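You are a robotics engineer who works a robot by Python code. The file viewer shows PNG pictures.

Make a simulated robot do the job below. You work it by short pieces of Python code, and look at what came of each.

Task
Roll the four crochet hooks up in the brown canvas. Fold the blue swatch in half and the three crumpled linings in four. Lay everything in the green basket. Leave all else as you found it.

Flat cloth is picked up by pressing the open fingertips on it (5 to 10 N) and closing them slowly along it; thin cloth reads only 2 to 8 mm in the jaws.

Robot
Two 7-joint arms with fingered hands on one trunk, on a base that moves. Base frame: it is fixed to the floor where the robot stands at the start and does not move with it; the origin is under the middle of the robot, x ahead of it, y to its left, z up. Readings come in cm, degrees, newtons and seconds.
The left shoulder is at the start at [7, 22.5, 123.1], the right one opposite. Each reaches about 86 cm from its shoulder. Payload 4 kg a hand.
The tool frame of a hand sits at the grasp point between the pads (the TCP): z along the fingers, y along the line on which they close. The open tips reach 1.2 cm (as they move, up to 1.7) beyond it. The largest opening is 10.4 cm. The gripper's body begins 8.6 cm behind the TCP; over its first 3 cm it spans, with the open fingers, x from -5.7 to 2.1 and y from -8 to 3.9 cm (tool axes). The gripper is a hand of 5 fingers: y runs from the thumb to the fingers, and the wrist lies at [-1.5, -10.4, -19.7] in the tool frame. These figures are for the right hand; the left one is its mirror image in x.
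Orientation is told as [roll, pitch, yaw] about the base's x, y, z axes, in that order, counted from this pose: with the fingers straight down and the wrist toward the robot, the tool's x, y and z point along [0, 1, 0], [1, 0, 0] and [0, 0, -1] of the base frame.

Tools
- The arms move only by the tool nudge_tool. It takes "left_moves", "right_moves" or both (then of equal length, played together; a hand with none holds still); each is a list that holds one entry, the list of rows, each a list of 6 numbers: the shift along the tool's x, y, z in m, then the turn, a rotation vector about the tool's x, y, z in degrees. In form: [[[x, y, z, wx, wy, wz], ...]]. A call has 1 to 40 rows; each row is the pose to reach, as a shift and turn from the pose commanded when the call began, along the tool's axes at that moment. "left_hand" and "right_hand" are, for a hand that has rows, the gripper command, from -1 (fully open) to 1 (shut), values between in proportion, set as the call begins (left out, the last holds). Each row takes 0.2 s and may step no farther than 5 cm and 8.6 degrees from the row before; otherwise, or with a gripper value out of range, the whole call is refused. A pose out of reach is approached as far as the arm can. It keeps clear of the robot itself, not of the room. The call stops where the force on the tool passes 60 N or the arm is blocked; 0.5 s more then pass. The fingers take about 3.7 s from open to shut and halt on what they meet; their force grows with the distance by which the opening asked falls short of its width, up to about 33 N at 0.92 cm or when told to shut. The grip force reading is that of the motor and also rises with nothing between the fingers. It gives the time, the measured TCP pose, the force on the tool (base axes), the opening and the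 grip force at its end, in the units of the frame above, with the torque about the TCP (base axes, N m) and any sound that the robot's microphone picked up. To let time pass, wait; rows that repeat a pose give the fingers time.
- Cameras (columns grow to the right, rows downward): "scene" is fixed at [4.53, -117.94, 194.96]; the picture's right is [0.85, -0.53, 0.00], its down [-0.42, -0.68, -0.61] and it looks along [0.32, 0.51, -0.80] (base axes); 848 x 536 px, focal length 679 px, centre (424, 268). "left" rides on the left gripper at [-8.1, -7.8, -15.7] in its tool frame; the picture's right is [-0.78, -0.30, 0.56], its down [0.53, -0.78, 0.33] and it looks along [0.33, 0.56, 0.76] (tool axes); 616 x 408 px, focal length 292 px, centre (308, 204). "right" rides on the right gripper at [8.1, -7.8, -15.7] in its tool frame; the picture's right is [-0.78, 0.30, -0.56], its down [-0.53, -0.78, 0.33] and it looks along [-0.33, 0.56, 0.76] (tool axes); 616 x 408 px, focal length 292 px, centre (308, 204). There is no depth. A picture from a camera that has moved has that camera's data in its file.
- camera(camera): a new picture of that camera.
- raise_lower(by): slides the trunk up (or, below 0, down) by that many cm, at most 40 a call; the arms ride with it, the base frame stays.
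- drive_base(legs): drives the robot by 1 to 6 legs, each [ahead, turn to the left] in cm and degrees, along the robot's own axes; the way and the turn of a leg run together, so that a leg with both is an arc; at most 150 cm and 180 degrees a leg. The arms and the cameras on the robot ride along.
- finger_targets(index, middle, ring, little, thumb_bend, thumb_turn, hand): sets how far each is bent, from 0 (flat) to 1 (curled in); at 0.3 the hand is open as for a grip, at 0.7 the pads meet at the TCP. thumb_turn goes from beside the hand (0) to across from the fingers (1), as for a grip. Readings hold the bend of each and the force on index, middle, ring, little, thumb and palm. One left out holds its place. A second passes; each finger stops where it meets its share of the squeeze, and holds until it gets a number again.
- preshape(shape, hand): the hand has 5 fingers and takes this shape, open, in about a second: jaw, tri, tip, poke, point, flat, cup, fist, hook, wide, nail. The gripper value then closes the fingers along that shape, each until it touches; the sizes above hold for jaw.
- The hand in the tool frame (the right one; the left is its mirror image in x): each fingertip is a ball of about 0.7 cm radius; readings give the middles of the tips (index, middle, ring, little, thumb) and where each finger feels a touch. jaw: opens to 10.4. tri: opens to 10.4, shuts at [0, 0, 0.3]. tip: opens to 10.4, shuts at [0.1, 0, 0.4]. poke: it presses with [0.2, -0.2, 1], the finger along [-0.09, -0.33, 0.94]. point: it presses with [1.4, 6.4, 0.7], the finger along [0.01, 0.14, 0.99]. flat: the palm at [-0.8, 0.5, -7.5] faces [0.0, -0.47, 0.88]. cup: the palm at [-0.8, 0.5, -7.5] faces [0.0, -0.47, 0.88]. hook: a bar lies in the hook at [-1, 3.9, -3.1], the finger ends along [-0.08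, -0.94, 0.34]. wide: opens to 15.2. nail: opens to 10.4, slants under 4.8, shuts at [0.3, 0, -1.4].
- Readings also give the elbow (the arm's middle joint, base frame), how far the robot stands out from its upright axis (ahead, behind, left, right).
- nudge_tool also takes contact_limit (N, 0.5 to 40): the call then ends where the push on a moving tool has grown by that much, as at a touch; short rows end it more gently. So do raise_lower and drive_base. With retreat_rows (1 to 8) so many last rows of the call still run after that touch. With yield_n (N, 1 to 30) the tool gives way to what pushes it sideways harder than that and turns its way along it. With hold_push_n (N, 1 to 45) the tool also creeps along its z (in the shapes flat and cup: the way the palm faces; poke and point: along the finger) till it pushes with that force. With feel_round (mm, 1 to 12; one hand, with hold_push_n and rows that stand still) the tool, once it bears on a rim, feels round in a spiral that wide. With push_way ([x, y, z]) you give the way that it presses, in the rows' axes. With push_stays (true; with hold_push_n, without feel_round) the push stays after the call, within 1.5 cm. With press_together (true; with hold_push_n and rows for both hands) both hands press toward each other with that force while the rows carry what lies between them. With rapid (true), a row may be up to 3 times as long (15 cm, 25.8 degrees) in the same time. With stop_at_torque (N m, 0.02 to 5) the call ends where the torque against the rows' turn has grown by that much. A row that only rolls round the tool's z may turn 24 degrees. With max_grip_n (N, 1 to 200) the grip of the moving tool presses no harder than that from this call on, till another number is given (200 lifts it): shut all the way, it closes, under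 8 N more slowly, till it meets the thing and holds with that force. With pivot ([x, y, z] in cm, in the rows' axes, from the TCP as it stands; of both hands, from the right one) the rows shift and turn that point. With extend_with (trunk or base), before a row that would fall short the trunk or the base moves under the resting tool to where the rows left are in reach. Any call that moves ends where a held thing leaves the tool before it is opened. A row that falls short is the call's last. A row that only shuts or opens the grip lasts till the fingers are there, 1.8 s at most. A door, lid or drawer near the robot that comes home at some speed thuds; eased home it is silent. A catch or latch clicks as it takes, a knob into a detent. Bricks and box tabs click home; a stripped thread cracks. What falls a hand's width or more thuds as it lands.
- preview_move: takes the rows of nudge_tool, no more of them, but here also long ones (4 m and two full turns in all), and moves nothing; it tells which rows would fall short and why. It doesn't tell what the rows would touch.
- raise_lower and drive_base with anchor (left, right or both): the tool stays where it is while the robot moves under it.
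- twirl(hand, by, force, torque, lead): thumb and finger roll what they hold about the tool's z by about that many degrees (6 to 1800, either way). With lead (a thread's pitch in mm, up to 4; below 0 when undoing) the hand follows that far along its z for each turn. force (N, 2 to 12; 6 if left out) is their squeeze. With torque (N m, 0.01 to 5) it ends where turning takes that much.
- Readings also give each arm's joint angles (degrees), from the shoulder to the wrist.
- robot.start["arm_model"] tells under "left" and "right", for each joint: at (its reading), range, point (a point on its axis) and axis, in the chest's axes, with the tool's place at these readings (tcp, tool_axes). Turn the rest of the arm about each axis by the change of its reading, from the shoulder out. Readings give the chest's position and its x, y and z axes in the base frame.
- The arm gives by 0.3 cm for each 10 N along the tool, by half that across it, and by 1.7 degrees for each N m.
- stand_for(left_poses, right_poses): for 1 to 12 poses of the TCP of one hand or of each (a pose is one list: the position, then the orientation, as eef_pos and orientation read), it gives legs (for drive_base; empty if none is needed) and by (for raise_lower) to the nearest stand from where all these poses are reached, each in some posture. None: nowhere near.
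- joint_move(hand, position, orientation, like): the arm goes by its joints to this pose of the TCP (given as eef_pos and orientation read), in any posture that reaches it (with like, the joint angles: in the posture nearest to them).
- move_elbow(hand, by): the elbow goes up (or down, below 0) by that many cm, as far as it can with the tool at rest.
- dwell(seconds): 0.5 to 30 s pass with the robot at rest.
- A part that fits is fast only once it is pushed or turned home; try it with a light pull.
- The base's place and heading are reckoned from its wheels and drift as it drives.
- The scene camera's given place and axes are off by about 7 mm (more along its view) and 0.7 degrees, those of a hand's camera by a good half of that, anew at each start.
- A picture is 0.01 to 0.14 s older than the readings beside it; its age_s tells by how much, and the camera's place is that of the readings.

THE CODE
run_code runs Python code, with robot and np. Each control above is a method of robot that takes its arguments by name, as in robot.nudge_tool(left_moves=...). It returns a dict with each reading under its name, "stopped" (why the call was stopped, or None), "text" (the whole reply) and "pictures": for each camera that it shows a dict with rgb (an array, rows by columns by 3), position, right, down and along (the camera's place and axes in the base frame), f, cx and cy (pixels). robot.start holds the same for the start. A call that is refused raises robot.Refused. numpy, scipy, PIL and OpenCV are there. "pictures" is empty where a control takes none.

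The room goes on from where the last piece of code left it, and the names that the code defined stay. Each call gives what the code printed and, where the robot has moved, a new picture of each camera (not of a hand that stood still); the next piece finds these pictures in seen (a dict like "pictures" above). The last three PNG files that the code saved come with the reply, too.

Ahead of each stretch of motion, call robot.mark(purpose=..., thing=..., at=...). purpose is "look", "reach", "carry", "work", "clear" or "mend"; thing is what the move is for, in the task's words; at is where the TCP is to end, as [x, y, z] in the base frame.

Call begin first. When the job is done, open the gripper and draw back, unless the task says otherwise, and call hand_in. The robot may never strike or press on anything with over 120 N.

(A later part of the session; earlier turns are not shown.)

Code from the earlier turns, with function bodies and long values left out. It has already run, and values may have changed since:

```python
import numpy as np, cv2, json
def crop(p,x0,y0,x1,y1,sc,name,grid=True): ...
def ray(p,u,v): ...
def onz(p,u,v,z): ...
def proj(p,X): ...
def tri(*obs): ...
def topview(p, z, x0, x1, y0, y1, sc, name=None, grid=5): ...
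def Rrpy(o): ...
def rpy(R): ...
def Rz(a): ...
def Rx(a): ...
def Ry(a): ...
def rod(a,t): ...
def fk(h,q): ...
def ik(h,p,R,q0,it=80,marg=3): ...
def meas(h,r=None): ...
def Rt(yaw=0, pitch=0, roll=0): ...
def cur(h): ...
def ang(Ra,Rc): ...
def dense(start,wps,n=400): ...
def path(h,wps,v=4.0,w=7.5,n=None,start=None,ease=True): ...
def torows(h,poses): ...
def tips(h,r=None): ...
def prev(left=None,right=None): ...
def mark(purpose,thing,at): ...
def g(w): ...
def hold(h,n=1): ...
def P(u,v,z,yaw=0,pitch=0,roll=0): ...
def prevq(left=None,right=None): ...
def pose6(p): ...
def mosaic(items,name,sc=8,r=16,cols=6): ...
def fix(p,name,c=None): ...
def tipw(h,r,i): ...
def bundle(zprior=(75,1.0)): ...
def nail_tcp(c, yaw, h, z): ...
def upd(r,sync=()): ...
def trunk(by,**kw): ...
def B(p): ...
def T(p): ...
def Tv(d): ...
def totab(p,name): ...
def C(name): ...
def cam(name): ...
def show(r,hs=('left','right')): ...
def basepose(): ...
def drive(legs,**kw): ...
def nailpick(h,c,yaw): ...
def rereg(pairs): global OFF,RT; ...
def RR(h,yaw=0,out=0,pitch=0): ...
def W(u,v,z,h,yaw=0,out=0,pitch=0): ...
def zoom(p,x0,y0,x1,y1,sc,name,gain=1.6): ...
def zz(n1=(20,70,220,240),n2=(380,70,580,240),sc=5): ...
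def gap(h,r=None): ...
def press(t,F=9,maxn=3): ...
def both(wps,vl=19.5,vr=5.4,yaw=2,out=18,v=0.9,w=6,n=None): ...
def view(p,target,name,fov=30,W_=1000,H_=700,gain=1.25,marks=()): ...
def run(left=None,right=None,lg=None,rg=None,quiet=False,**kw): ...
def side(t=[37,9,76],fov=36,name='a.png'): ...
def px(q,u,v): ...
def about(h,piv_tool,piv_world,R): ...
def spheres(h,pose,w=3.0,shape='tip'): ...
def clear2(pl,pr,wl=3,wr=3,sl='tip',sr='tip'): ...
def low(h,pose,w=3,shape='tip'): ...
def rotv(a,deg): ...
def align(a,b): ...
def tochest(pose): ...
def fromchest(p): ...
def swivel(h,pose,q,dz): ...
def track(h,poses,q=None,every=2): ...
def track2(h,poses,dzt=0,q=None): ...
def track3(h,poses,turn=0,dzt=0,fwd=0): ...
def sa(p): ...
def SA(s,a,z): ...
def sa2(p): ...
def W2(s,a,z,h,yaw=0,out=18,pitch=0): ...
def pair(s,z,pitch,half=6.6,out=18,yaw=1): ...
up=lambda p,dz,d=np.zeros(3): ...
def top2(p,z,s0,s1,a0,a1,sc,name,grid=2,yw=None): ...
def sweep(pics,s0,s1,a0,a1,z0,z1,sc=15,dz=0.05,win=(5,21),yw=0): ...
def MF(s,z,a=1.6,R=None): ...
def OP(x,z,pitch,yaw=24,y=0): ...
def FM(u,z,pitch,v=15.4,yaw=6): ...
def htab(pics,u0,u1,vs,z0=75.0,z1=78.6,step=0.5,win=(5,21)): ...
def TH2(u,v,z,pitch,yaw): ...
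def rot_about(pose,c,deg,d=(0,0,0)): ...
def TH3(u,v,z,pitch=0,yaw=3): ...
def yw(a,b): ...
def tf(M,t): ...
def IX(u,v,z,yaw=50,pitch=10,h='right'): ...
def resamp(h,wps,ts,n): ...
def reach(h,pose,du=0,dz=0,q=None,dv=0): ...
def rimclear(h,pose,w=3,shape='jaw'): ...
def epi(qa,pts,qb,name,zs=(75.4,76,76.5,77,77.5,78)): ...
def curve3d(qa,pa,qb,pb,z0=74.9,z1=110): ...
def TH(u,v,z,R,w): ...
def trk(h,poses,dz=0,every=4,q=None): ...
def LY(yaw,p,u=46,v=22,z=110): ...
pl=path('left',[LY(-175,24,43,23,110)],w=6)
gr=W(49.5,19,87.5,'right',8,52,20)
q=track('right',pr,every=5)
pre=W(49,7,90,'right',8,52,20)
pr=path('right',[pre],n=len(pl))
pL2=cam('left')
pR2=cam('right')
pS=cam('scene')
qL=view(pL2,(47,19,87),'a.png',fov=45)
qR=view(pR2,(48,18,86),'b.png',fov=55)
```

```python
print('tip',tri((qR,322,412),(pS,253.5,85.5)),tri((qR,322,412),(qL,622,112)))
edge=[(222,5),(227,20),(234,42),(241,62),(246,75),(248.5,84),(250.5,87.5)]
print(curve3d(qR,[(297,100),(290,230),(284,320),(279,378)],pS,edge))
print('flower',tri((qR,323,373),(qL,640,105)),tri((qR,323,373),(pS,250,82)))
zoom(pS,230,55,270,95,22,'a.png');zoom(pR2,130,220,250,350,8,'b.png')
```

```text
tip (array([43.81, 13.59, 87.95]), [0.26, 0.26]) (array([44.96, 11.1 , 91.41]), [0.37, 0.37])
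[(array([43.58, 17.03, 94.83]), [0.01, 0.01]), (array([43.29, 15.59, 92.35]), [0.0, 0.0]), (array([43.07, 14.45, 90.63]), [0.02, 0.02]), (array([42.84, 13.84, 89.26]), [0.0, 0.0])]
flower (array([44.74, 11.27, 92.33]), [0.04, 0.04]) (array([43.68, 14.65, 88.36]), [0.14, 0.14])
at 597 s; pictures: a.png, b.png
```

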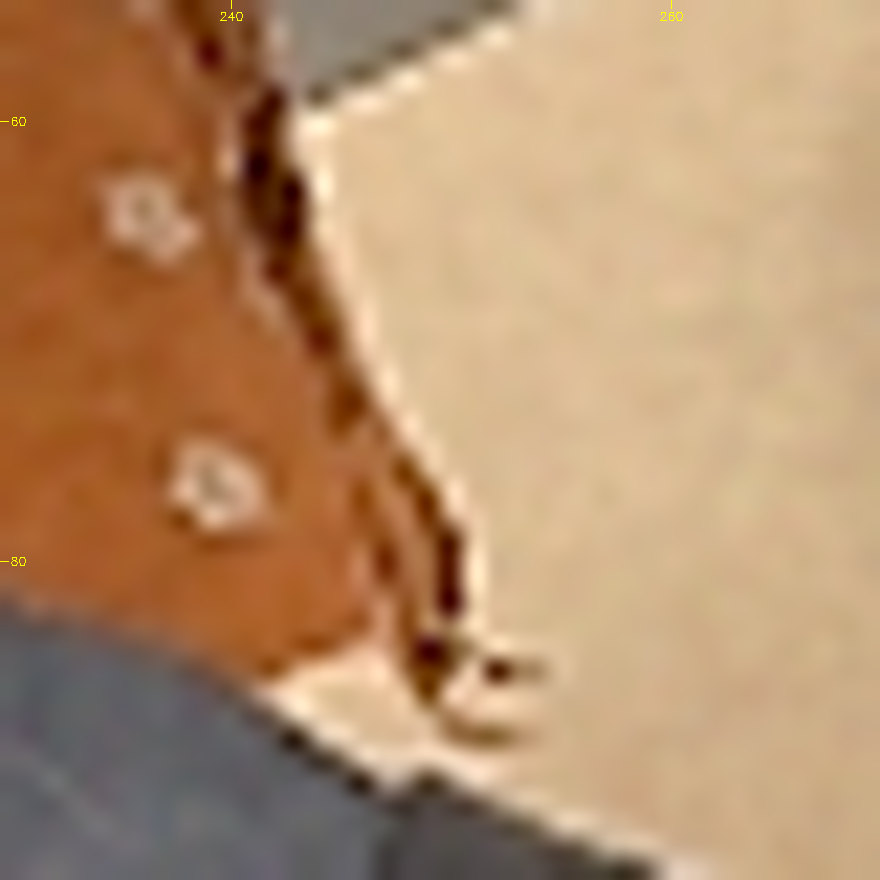

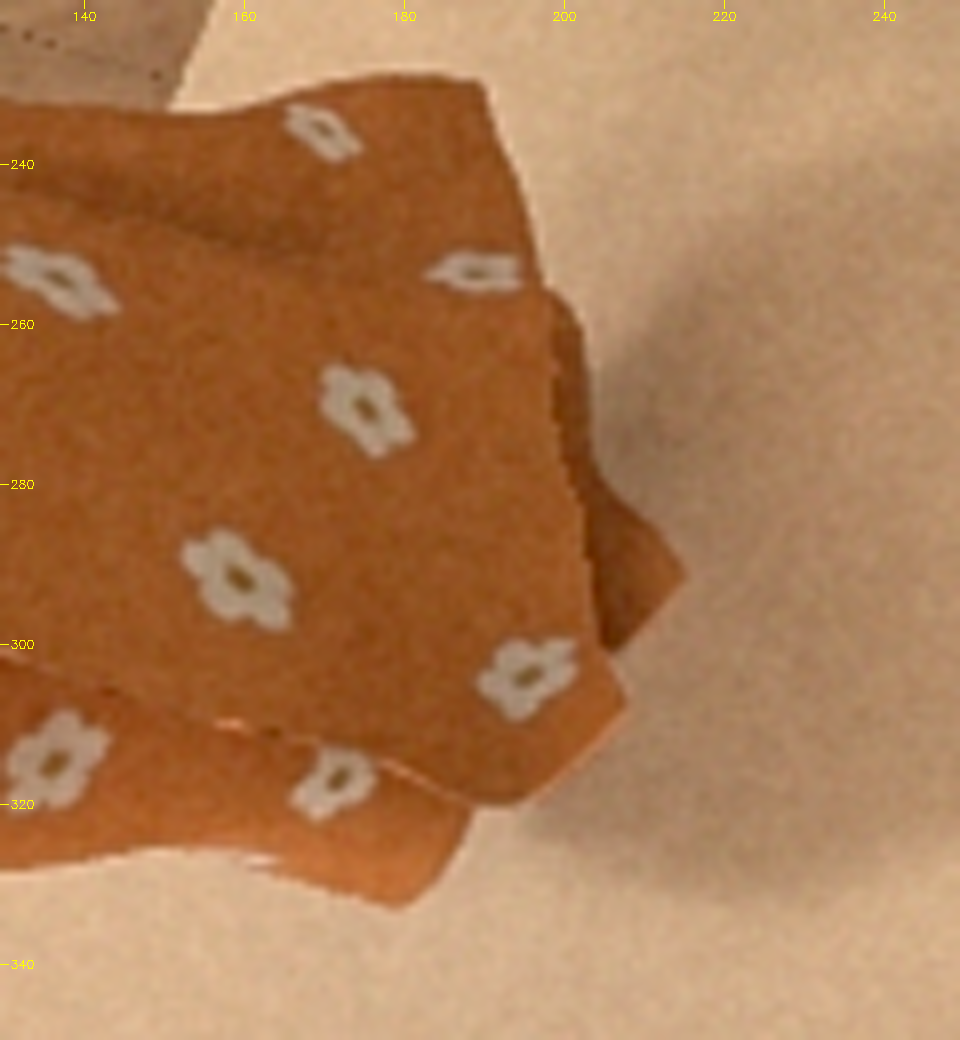

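```python
pR1=pR2;qR1=qR
pre=W(44.0,8.5,90.5,'right',0,52,15)
r=run(right=path('right',[pre],v=1.5,w=4))
pR2=cam('right');pS=cam('scene');pL2=cam('left')
qR=view(pR2,(43.5,15,87.5),'b.png',fov=35);qR1=view(pR1,(43.5,15,87.5),'a.png',fov=35);zoom(pS,215,40,285,110,12,'c.png');print(pR2['position'])
```

```text
t 600.9 stopped: None chest z 125.93
  right uvz [44.04  8.51 90.51] rpy [51.9 15.  -0.1] F [ 2.  -1.8 -4.1] w 3.72 gf 0.1 ff [0.0, 0.1, 0.1, 0.0, 0.0, 0.0]
    idx [46.71  9.25 90.01] thb [41.26  8.8  91.02] mid [46.4  8.2 88.7] q [37, 50, -71, 119, 33, -35, 100] elb [ 23. -36. 108.]
  | stops so far: 1
[ 41.04931142   1.10524096 106.99466945]
at 601 s; pictures: scene, right, b.png, a.png, c.png
```

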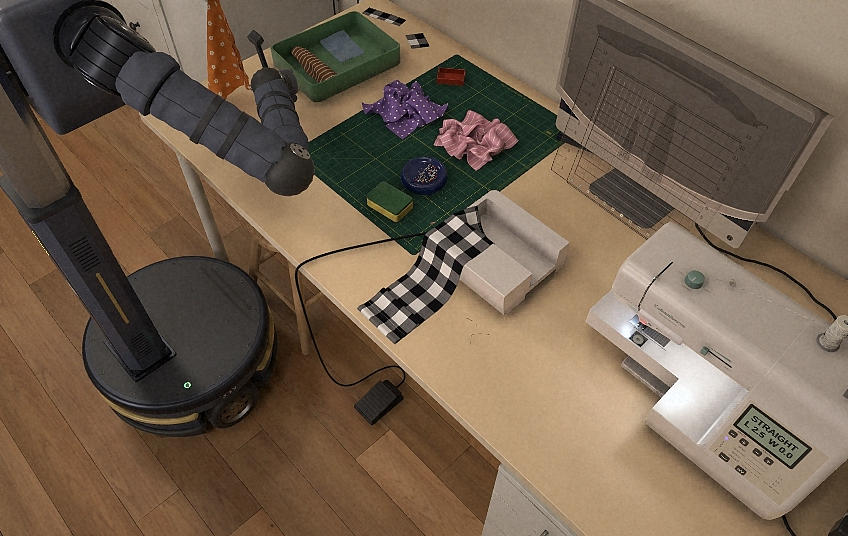

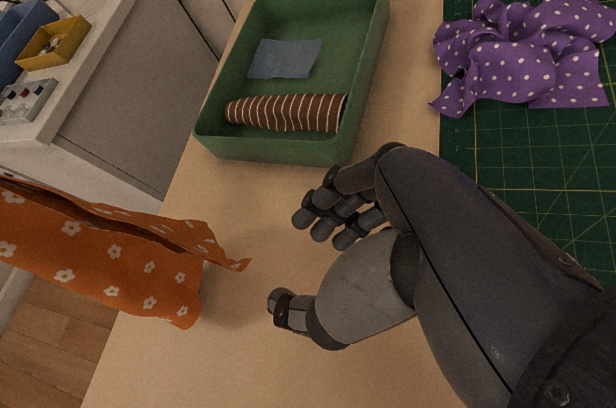

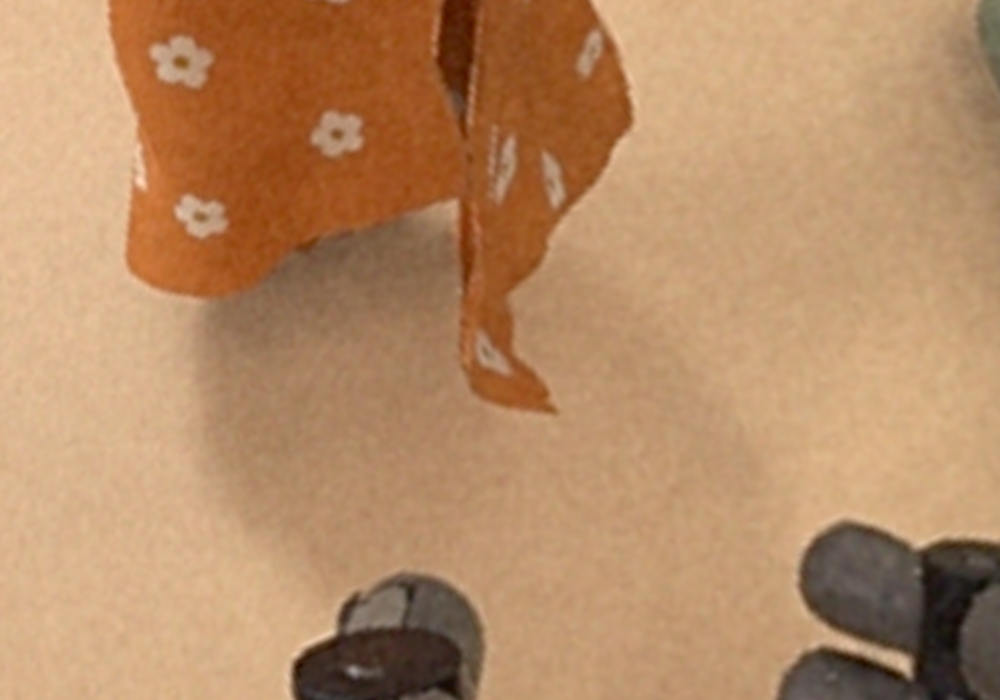

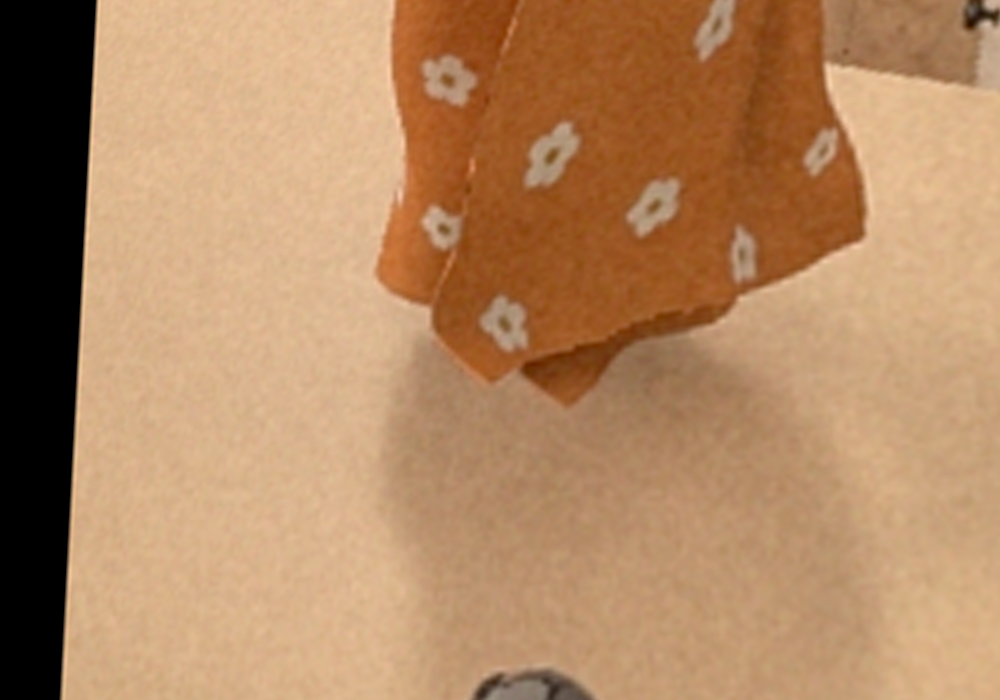

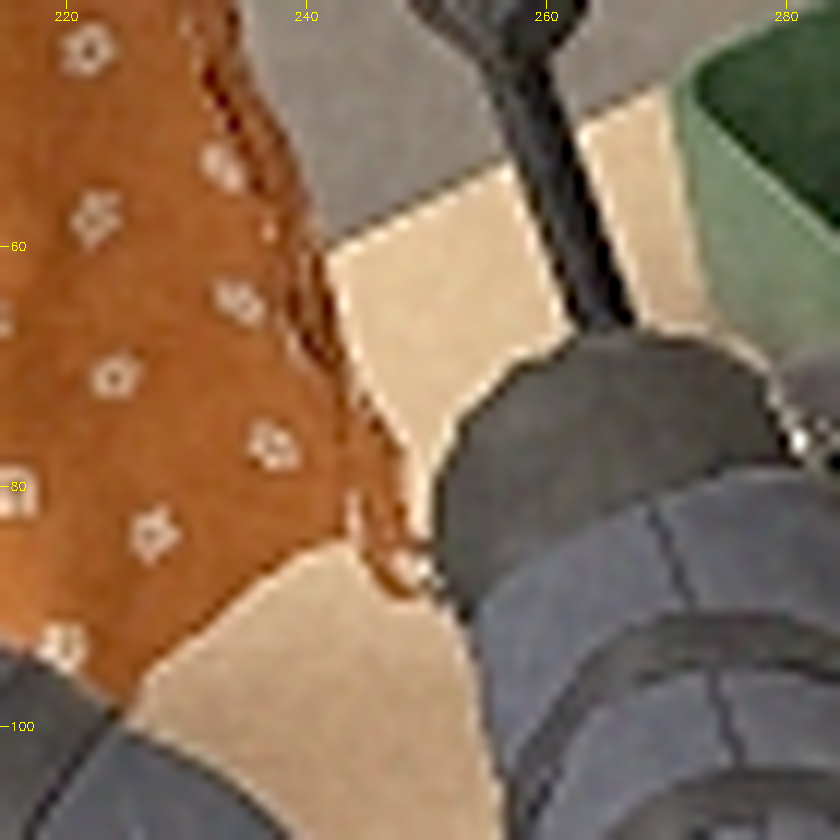

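```python
print('tip',tri((qR,556,412),(qR1,491,385)),'flower',tri((qR,491,353),(qR1,504,324)),tri((qR,491,353),(pS,249,86.5)),'bend',tri((qR,466,365),(qR1,433,322)),tri((qR,470,390),(pS,247.5,89)))
print('fl2',tri((qR,505,168),(qR1,552,154)),'D',tri((qR,462,200),(pS,243.5,84.5)),'Dfl',tri((qR,337,134),(pS,237.2,76.6)))
p2=cam('right');print(np.abs(p2['rgb'].astype(float)-pR2['rgb']).mean());zoom(p2,150,200,290,340,6,'a.png');zoom(pR2,150,200,290,340,6,'b.png')
```

```text
tip (array([43.94, 12.94, 88.93]), [0.11, 0.11]) flower (array([43.42, 15.04, 87.76]), [0.23, 0.23]) (array([43.57, 15.66, 86.37]), [0.12, 0.12]) bend (array([42.81, 13.74, 89.14]), [0.07, 0.07]) (array([43.06, 15.44, 85.94]), [0.03, 0.03])
fl2 (array([43.83, 16.24, 90.45]), [0.2, 0.2]) D (array([44.04, 20.26, 84.34]), [0.51, 0.51]) Dfl (array([41.67, 17.2 , 89.74]), [0.41, 0.41])
2.968495352686529
at 601 s; pictures: a.png, b.png
```

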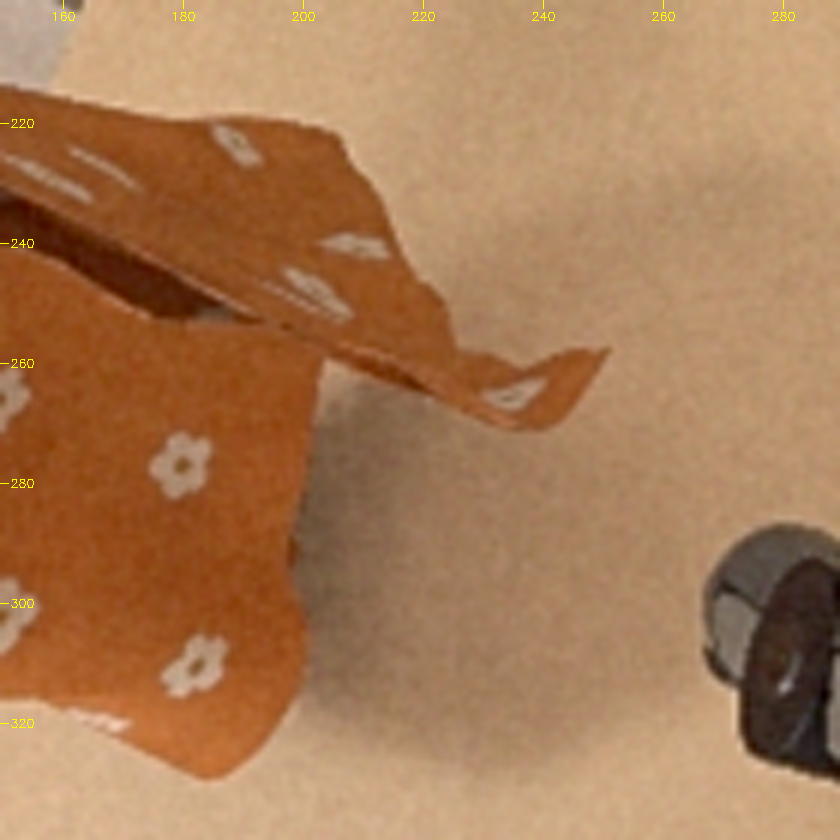

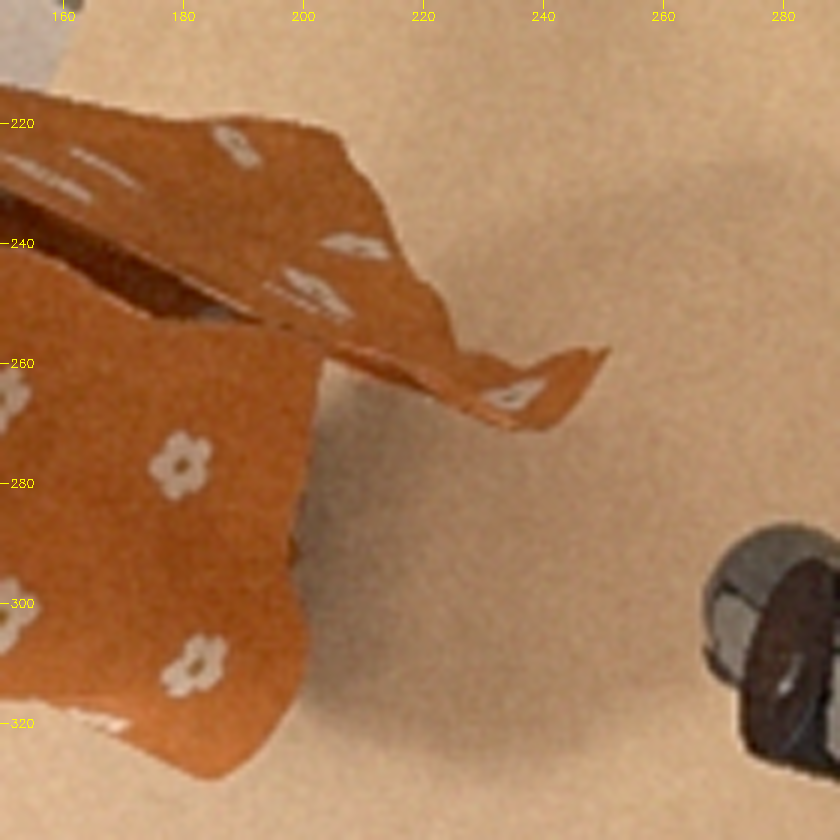

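```python
o,d=ray(qR,556,412);marks=[o+d*t for t in(22,23,24,25,26,27,28)]
print([m.round(1).tolist() for m in marks])
qL=view(pL2,(44,15,86),'a.png',fov=22,marks=marks)
qS=view(pS,(44,15,86),'b.png',fov=6,marks=marks+list(tips('right')[[0,4]]))
o,d=ray(qR,491,353);marks=[o+d*t for t in(22,23,24,25,26,27,28)];print([m.round(1).tolist() for m in marks]);qS=view(pS,(44,15,86),'c.png',fov=6,marks=marks)
```

```text
[[43.9, 13.0, 88.7], [44.1, 13.5, 87.9], [44.2, 14.0, 87.0], [44.3, 14.6, 86.2], [44.5, 15.1, 85.4], [44.6, 15.7, 84.5], [44.7, 16.2, 83.7]]
[[43.2, 13.8, 89.1], [43.3, 14.4, 88.3], [43.4, 14.9, 87.5], [43.4, 15.5, 86.7], [43.5, 16.1, 85.9], [43.6, 16.7, 85.1], [43.7, 17.3, 84.3]]
at 601 s; pictures: a.png, b.png, c.png
```

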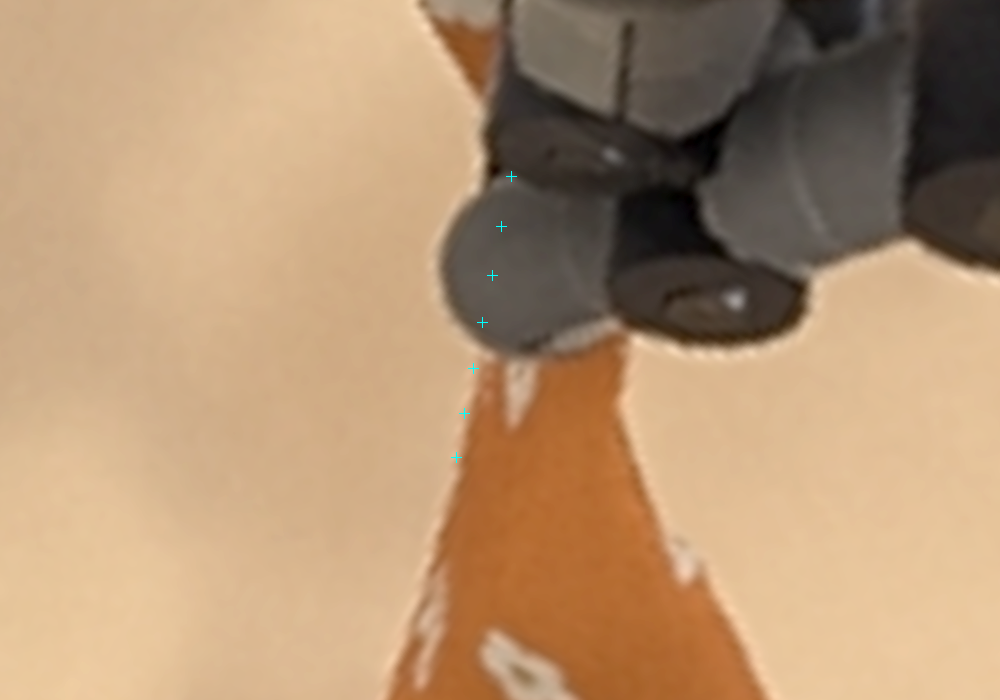

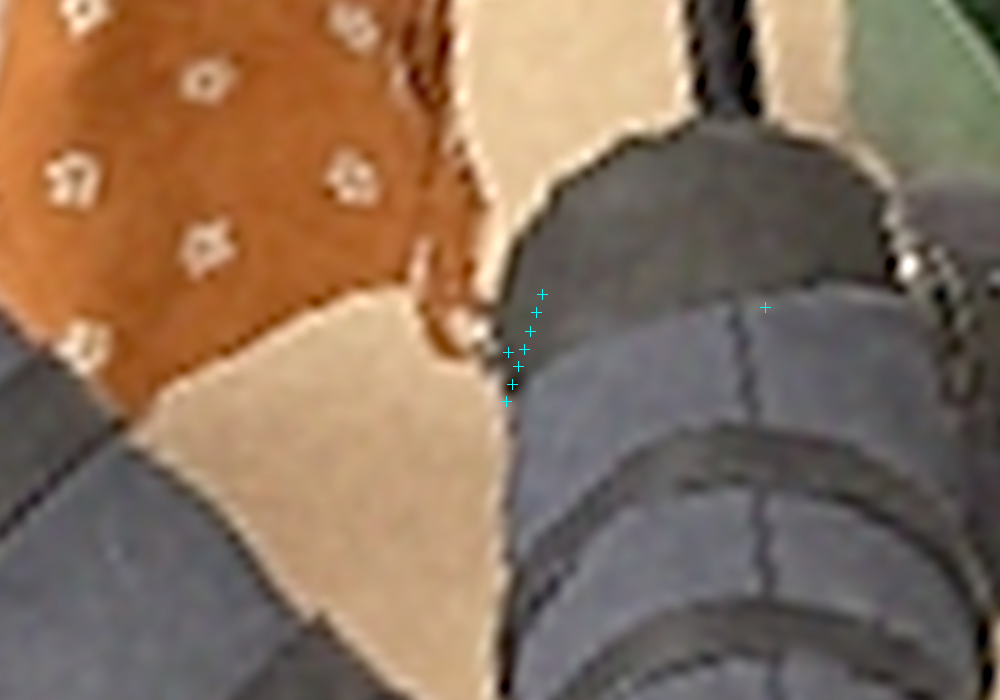

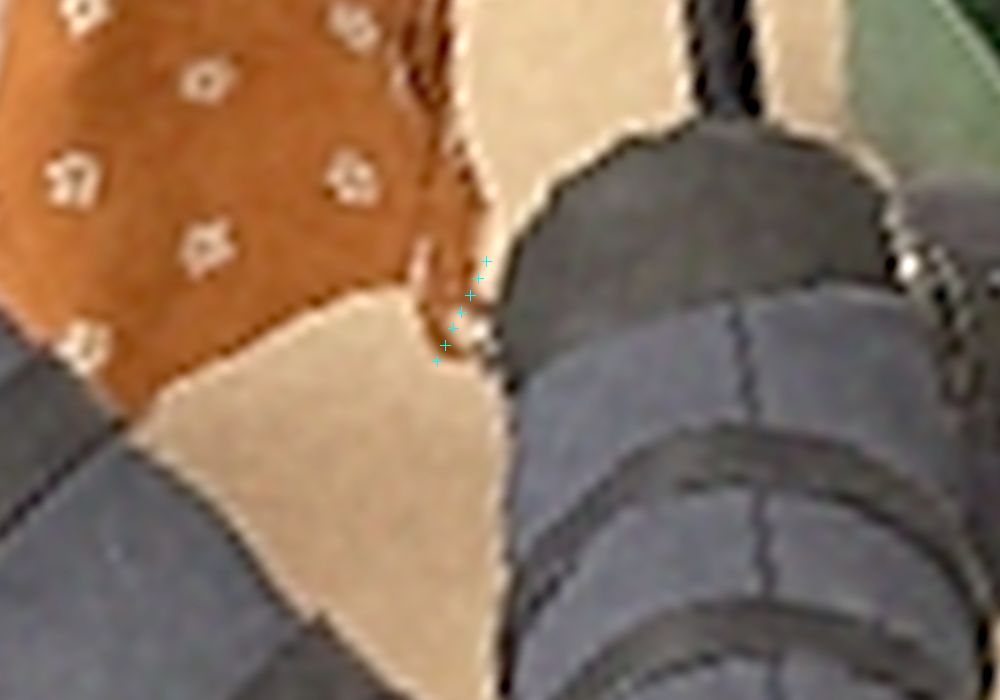

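```python
gr=W(43.7,16.7,87.4,'right',0,52,10)
r=run(right=path('right',[W(43.8,13.5,89.0,'right',0,52,11),gr],v=1.5,w=4))
pR2=cam('right');pS=cam('scene');pL2=cam('left')
qR=view(pR2,(43.5,17,87),'b.png',fov=40,marks=[gr[0]]);qL=view(pL2,(44,17,86),'a.png',fov=26)
```

```text
t 603.1 stopped: None chest z 125.83
  right uvz [43.73 16.71 87.45] rpy [51.9 10.1 -0.1] F [ 0.6 -1.  -5. ] w 3.72 gf 0.1 ff [0.0, 0.0, 0.1, 0.0, 0.0, 0.0]
    idx [46.44 17.45 87.18] thb [40.92 17.   87.72] mid [46.2 16.4 85.9] q [30, 35, -70, 112, 15, -40, 104] elb [ 24. -28. 102.]
  | stops so far: 1
at 603 s; pictures: scene, right, b.png, a.png
```

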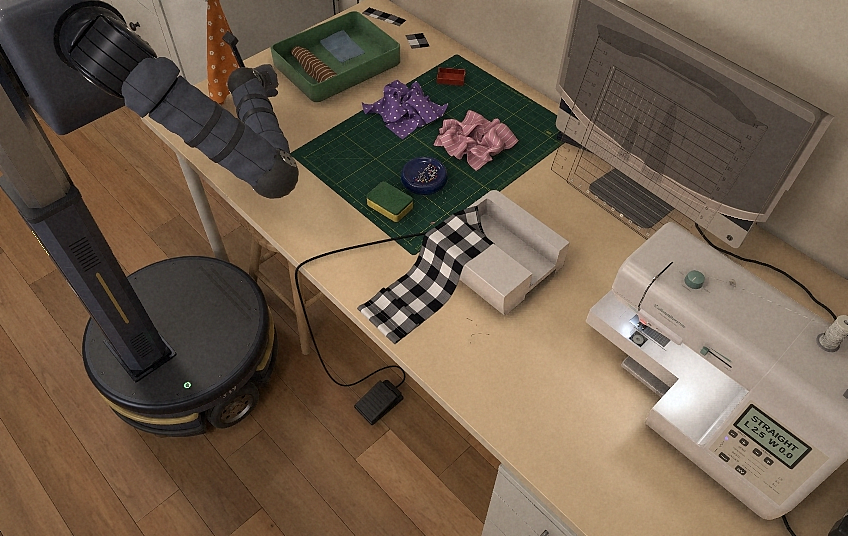

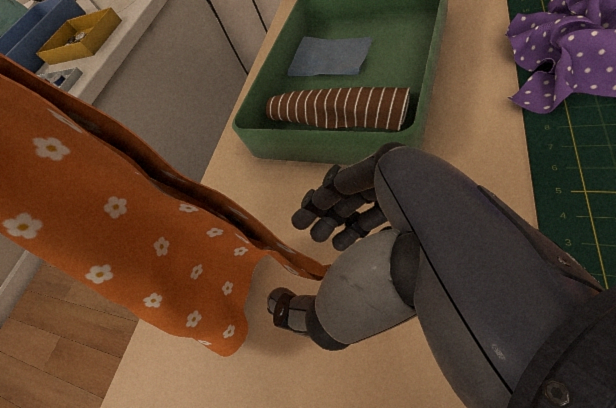

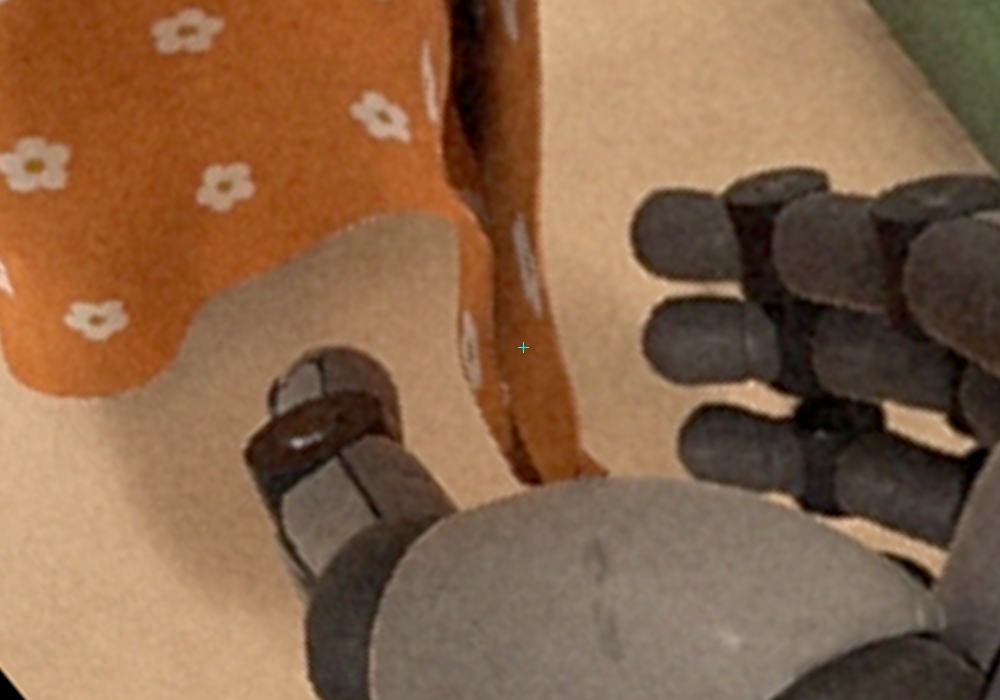

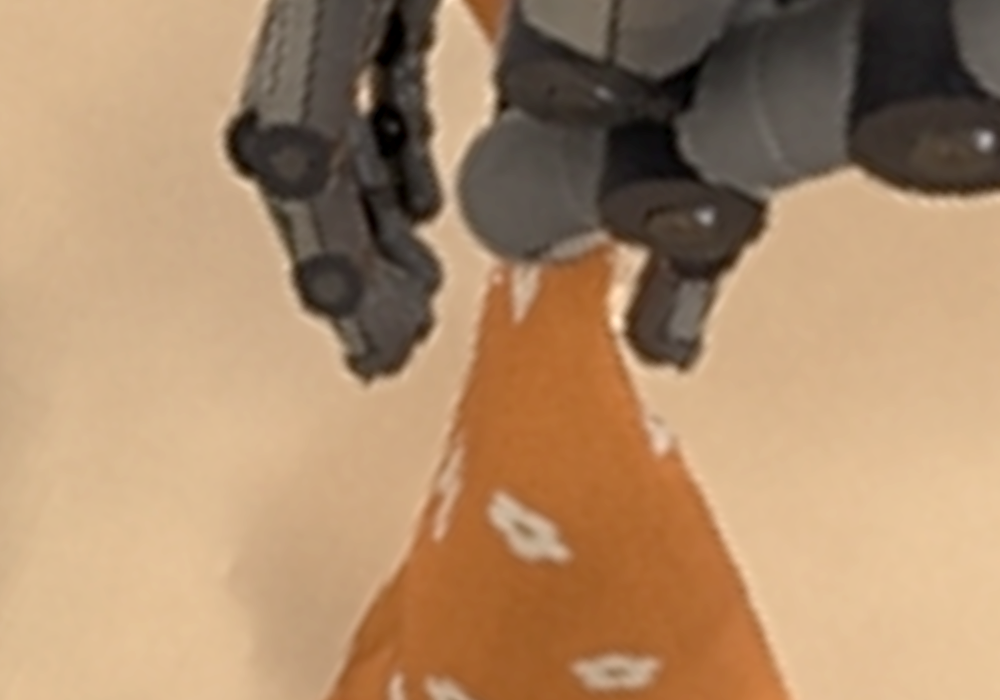

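```python
pRa=p2;qRa=view(pRa,(43.5,15,87.5),'a.png',fov=20)
qRb=view(pR2,(43.5,16,86.5),'b.png',fov=24)
print(pR2['position'])
def epi3(qa,pt,qb,ts,name=None):
    o,d=ray(qa,*pt);return [(t,(o+d*t).round(1).tolist(),np.round(proj(qb,o+d*t)).astype(int).tolist()) for t in ts]
```

```text
[ 39.35512402   9.30995695 103.59876064]
at 603 s; pictures: a.png, b.png
```

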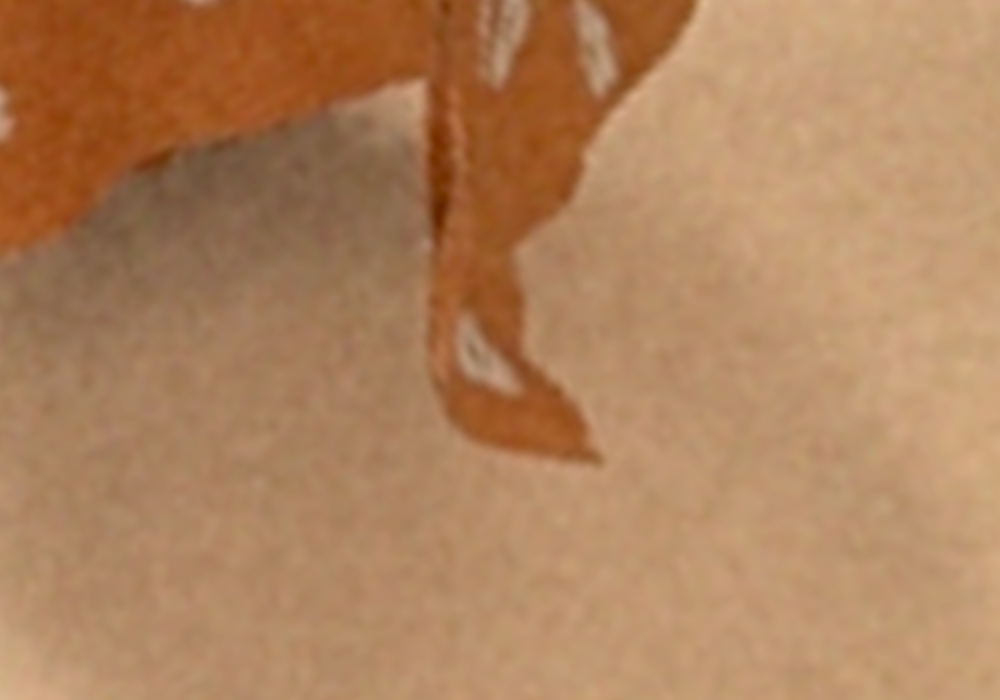

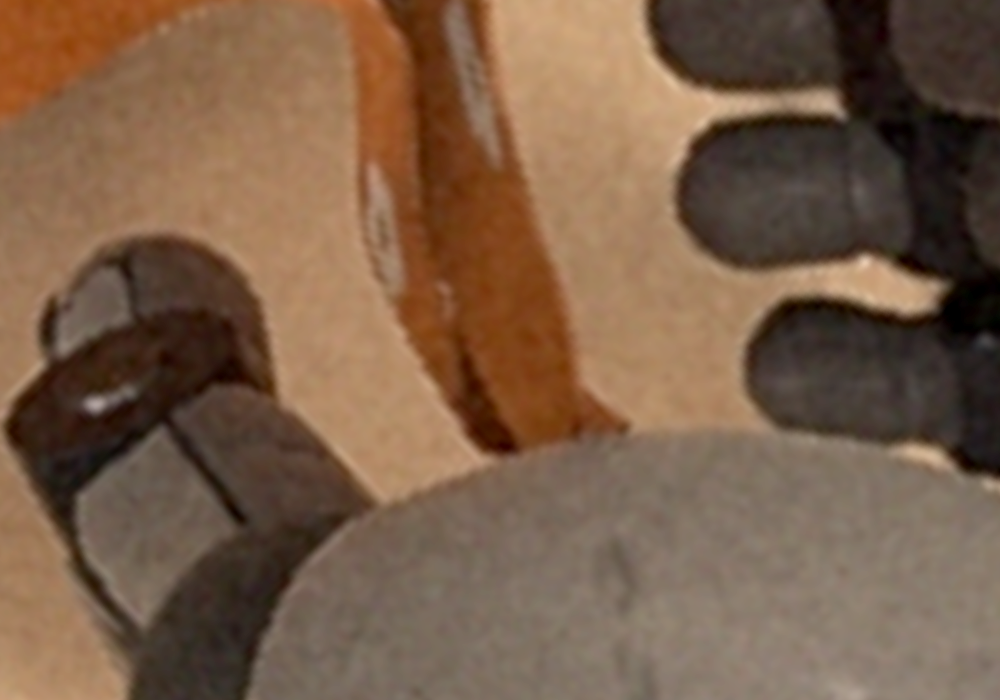

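```python
print(tri((qRb,385,230),(pS,243.7,82.5)),tri((qRb,385,230),(qRa,424,245)))
for x in epi3(qRb,(385,230),qRa,range(16,28)):print(x, np.round(proj(pS,np.array(x[1])),1))
print('tipD');
for x in epi3(qRb,(500,450),qRa,range(16,28,2)):print(x)
print('B flower',np.round(proj(qRb,np.array([43.5,15.9,86.2]))),'B tip',np.round(proj(qRb,np.array([44.4,14.9,85.7]))),'fl2',tri((qRb,470,70),(qRa,503,30)),tri((qRb,628,428),(qRa,603,463)))
```

```text
(array([43.24, 17.27, 86.78]), [0.04, 0.04]) (array([43.35, 17.76, 85.63]), [0.13, 0.13])
(16, [42.6, 16.0, 89.4], [368, 125]) [242.1  77.3]
(17, [42.8, 16.4, 88.6], [389, 152]) [242.5  78.9]
(18, [43.0, 16.9, 87.7], [407, 178]) [242.8  80.6]
(19, [43.2, 17.3, 86.8], [425, 201]) [243.3  82.5]
(20, [43.4, 17.7, 85.9], [441, 223]) [243.9  84.3]
(21, [43.6, 18.1, 85.0], [456, 243]) [244.4  86.2]
(22, [43.8, 18.5, 84.1], [470, 262]) [244.9  88. ]
(23, [44.0, 19.0, 83.2], [483, 280]) [245.2  89.6]
(24, [44.2, 19.4, 82.4], [495, 297]) [245.6  91. ]
(25, [44.4, 19.8, 81.5], [506, 312]) [246.1  92.8]
(26, [44.6, 20.2, 80.6], [517, 327]) [246.6  94.5]
(27, [44.8, 20.6, 79.7], [527, 340]) [247.   96.2]
tipD
(16, [42.6, 14.5, 88.8], [394, 325])
(18, [42.9, 15.1, 86.9], [435, 386])
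(20, [43.3, 15.8, 85.1], [470, 439])
(22, [43.7, 16.4, 83.2], [500, 484])
(24, [44.1, 17.0, 81.4], [526, 524])
(26, [44.5, 17.7, 79.5], [550, 559])
B flower [506. 375.] B tip [663. 442.] fl2 (array([43.81, 16.85, 89.4 ]), [0.05, 0.05]) (array([44.53, 15.5 , 84.71]), [0.05, 0.05])
at 603 s; pictures: none, as the robot has not moved
```

```python
vw=W(41,-7,90,'right',25,25,0)
pr=path('right',[W(43.8,8,91,'right',0,50,10),vw],v=2.4)
l1=[LY(-135,18,50,10,110.5),LY(-135,16,48.5,11.5,108),LY(-135,14,44.5,15.5,103.5)]
pl=hold('left',5)+path('left',l1[:1],v=1.4,w=5)
pl2=path('left',l1[1:],start=l1[0],v=1.1)
print(len(pl),len(pr),len(pl2));track('left',pl+pl2,every=8);track('right',pr,every=5)
mark('work','orange lining: spread out',l1[-1][0])
r=run(left=pl+[pl[-1]]*2+pl2,right=pr)
pR2=cam('right');pS=cam('scene');pL2=cam('left')
qR=view(pR2,(47,13,82),'b.png',fov=70);qL=view(pL2,(47,13,80),'a.png',fov=50);zoom(pS,200,20,360,170,6,'c.png')
```

```text
18 13 12
0 [  89   33  -78  110  107 -103  -96] err 0.0 elb(chest) [36. 39.  0.] wr [44. 10.  6.]
8 [  90   27  -78  102  107 -101  -87] err 0.0 elb(chest) [37. 36.  0.] wr [47.  7.  7.]
16 [ 91  12 -79  80 107 -94 -67] err 0.0 elb(chest) [40. 27.  1.] wr [53. -0.  7.]
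24 [ 85  19 -80  91 106 -89 -65] err 0.0 elb(chest) [39. 32. -2.] wr [51.  3.  2.]
29 [ 82  25 -81  98 104 -86 -64] err 0.0 elb(chest) [37. 35. -4.] wr [49.  6. -1.]
0 [ 30  36 -70 113  16 -40 104] err 0.0 elb(chest) [ 22. -40. -24.] wr [ 34. -12. -25.]
5 [ 37  55 -72 122  30 -34  96] err 0.0 elb(chest) [ 20. -48. -16.] wr [ 34. -21. -21.]
10 [ 55  72 -89 123  55 -24  52] err 0.0 elb(chest) [ 17. -53.  -7.] wr [ 34. -30. -19.]
12 [ 57  75 -92 123  60 -24  42] err 0.0 elb(chest) [ 16. -54.  -6.] wr [ 34. -32. -19.]
t 609.8 stopped: None chest z 125.89
  left uvz [ 44.39  15.59 103.47] rpy [   0.    14.3 -135. ] F [0.3 0.6 0.9] w 0.0 gf 19.9 ff [0.0, 0.0, 0.0, 0.1, 0.1, 0.0]
    idx [ 44.22  16.4  103.5 ] thb [ 44.53  15.13 103.32] mid [ 44.7  14.2 102.5] q [82, 26, -81, 99, 104, -86, -64] elb [ 37.  47. 122.]
  right uvz [40.99 -6.95 90.01] rpy [25.3  0.  24.9] F [ 0.5 -1.5 -2.3] w 3.72 gf 0.0 ff [0.0, 0.0, 0.0, 0.0, 0.1, 0.0]
    idx [43.13 -5.11 89.86] thb [38.38 -7.99 89.68] mid [43.8 -6.5 89.1] q [57, 75, -92, 123, 60, -24, 42] elb [ 18. -43. 120.]
  | stops so far: 1
at 610 s; pictures: scene, right, left, b.png, a.png, c.png
```

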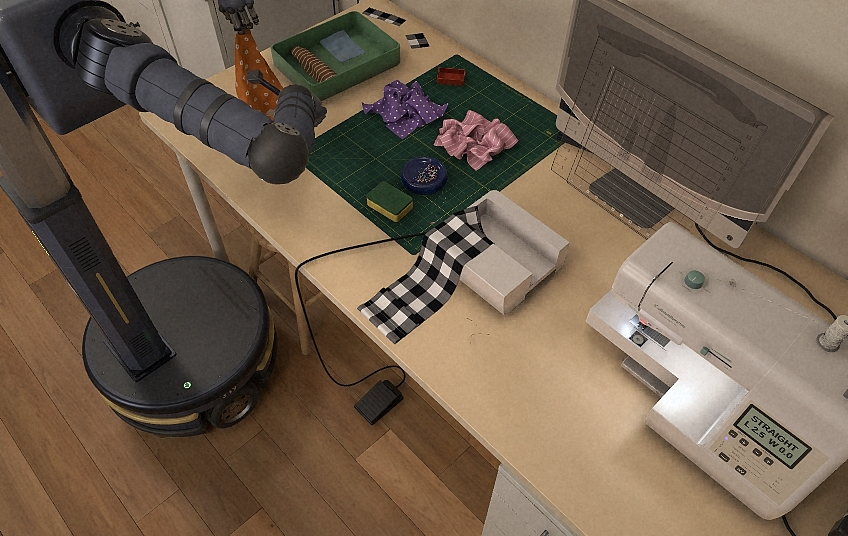

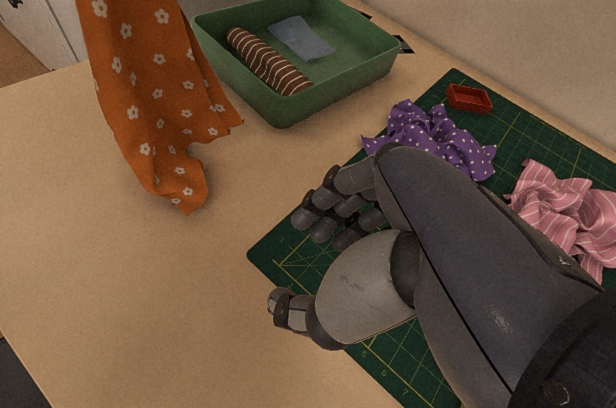

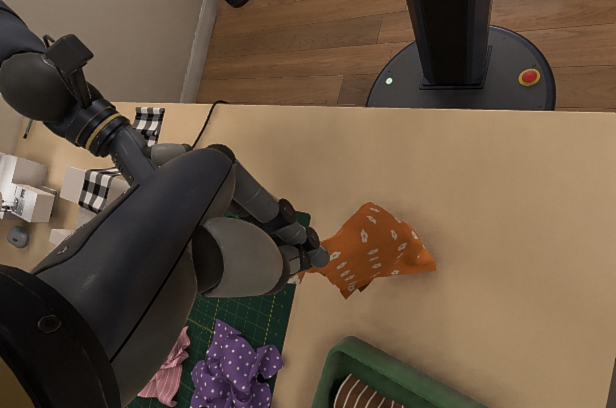

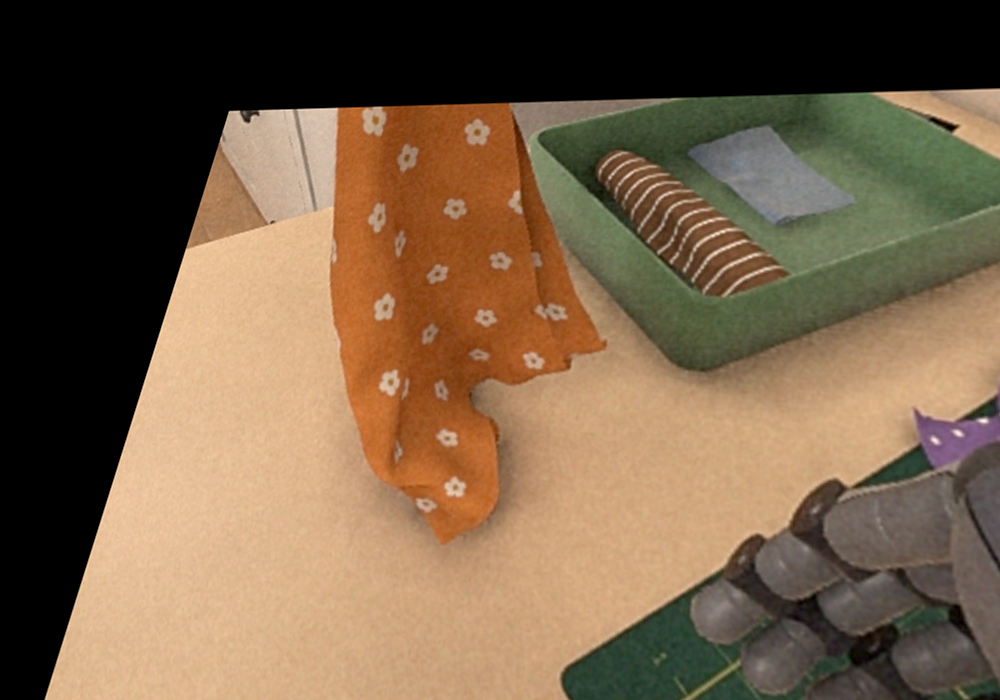

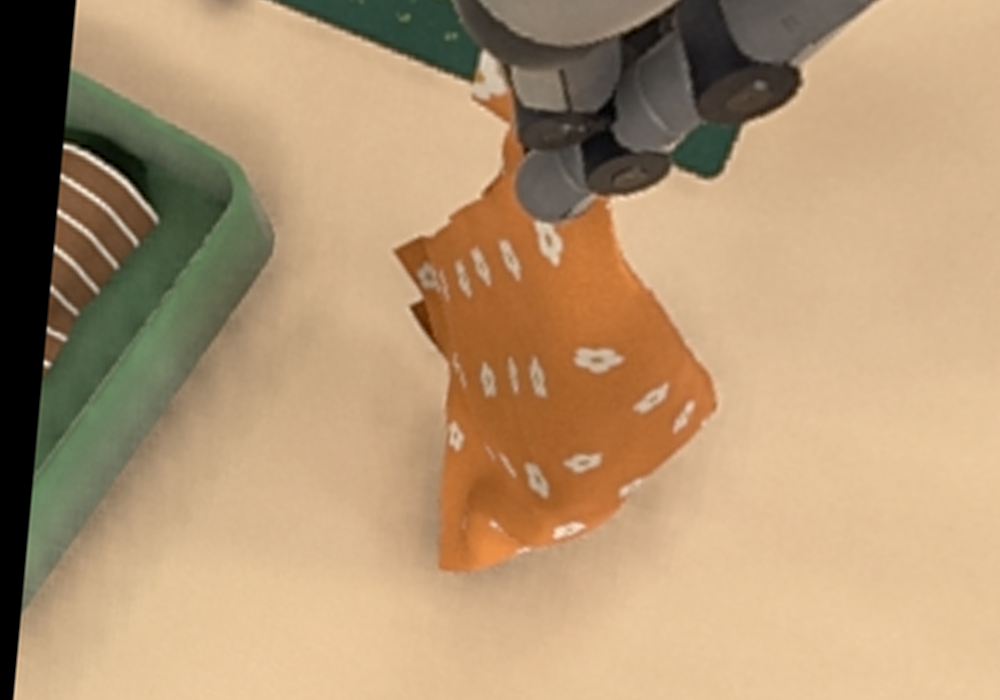

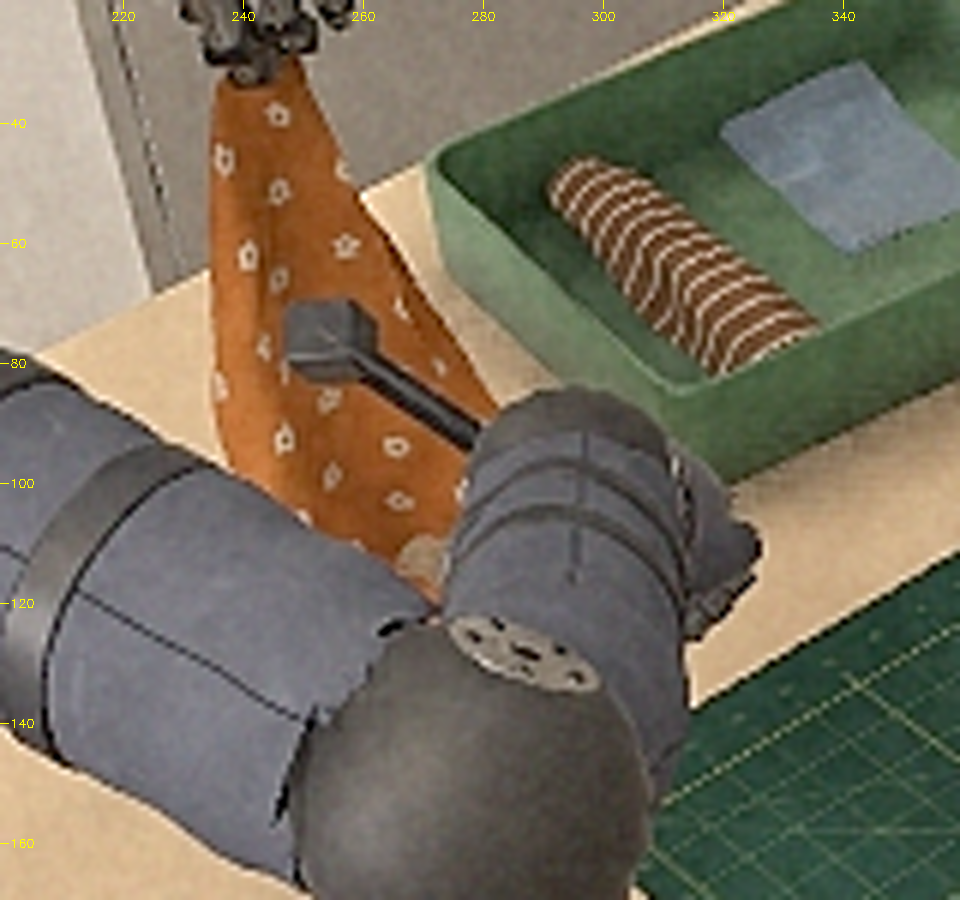

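```python
qR=view(pR2,(51,12,81),'b.png',fov=24);qL=view(pL2,(51,12,81),'a.png',fov=18)
print(pL2['position'],pR2['position'])
```

```text
[ 41.47057892  23.78229287 120.30140227] [ 34.46085452  -9.83567456 106.83946576]
at 610 s; pictures: b.png, a.png
```

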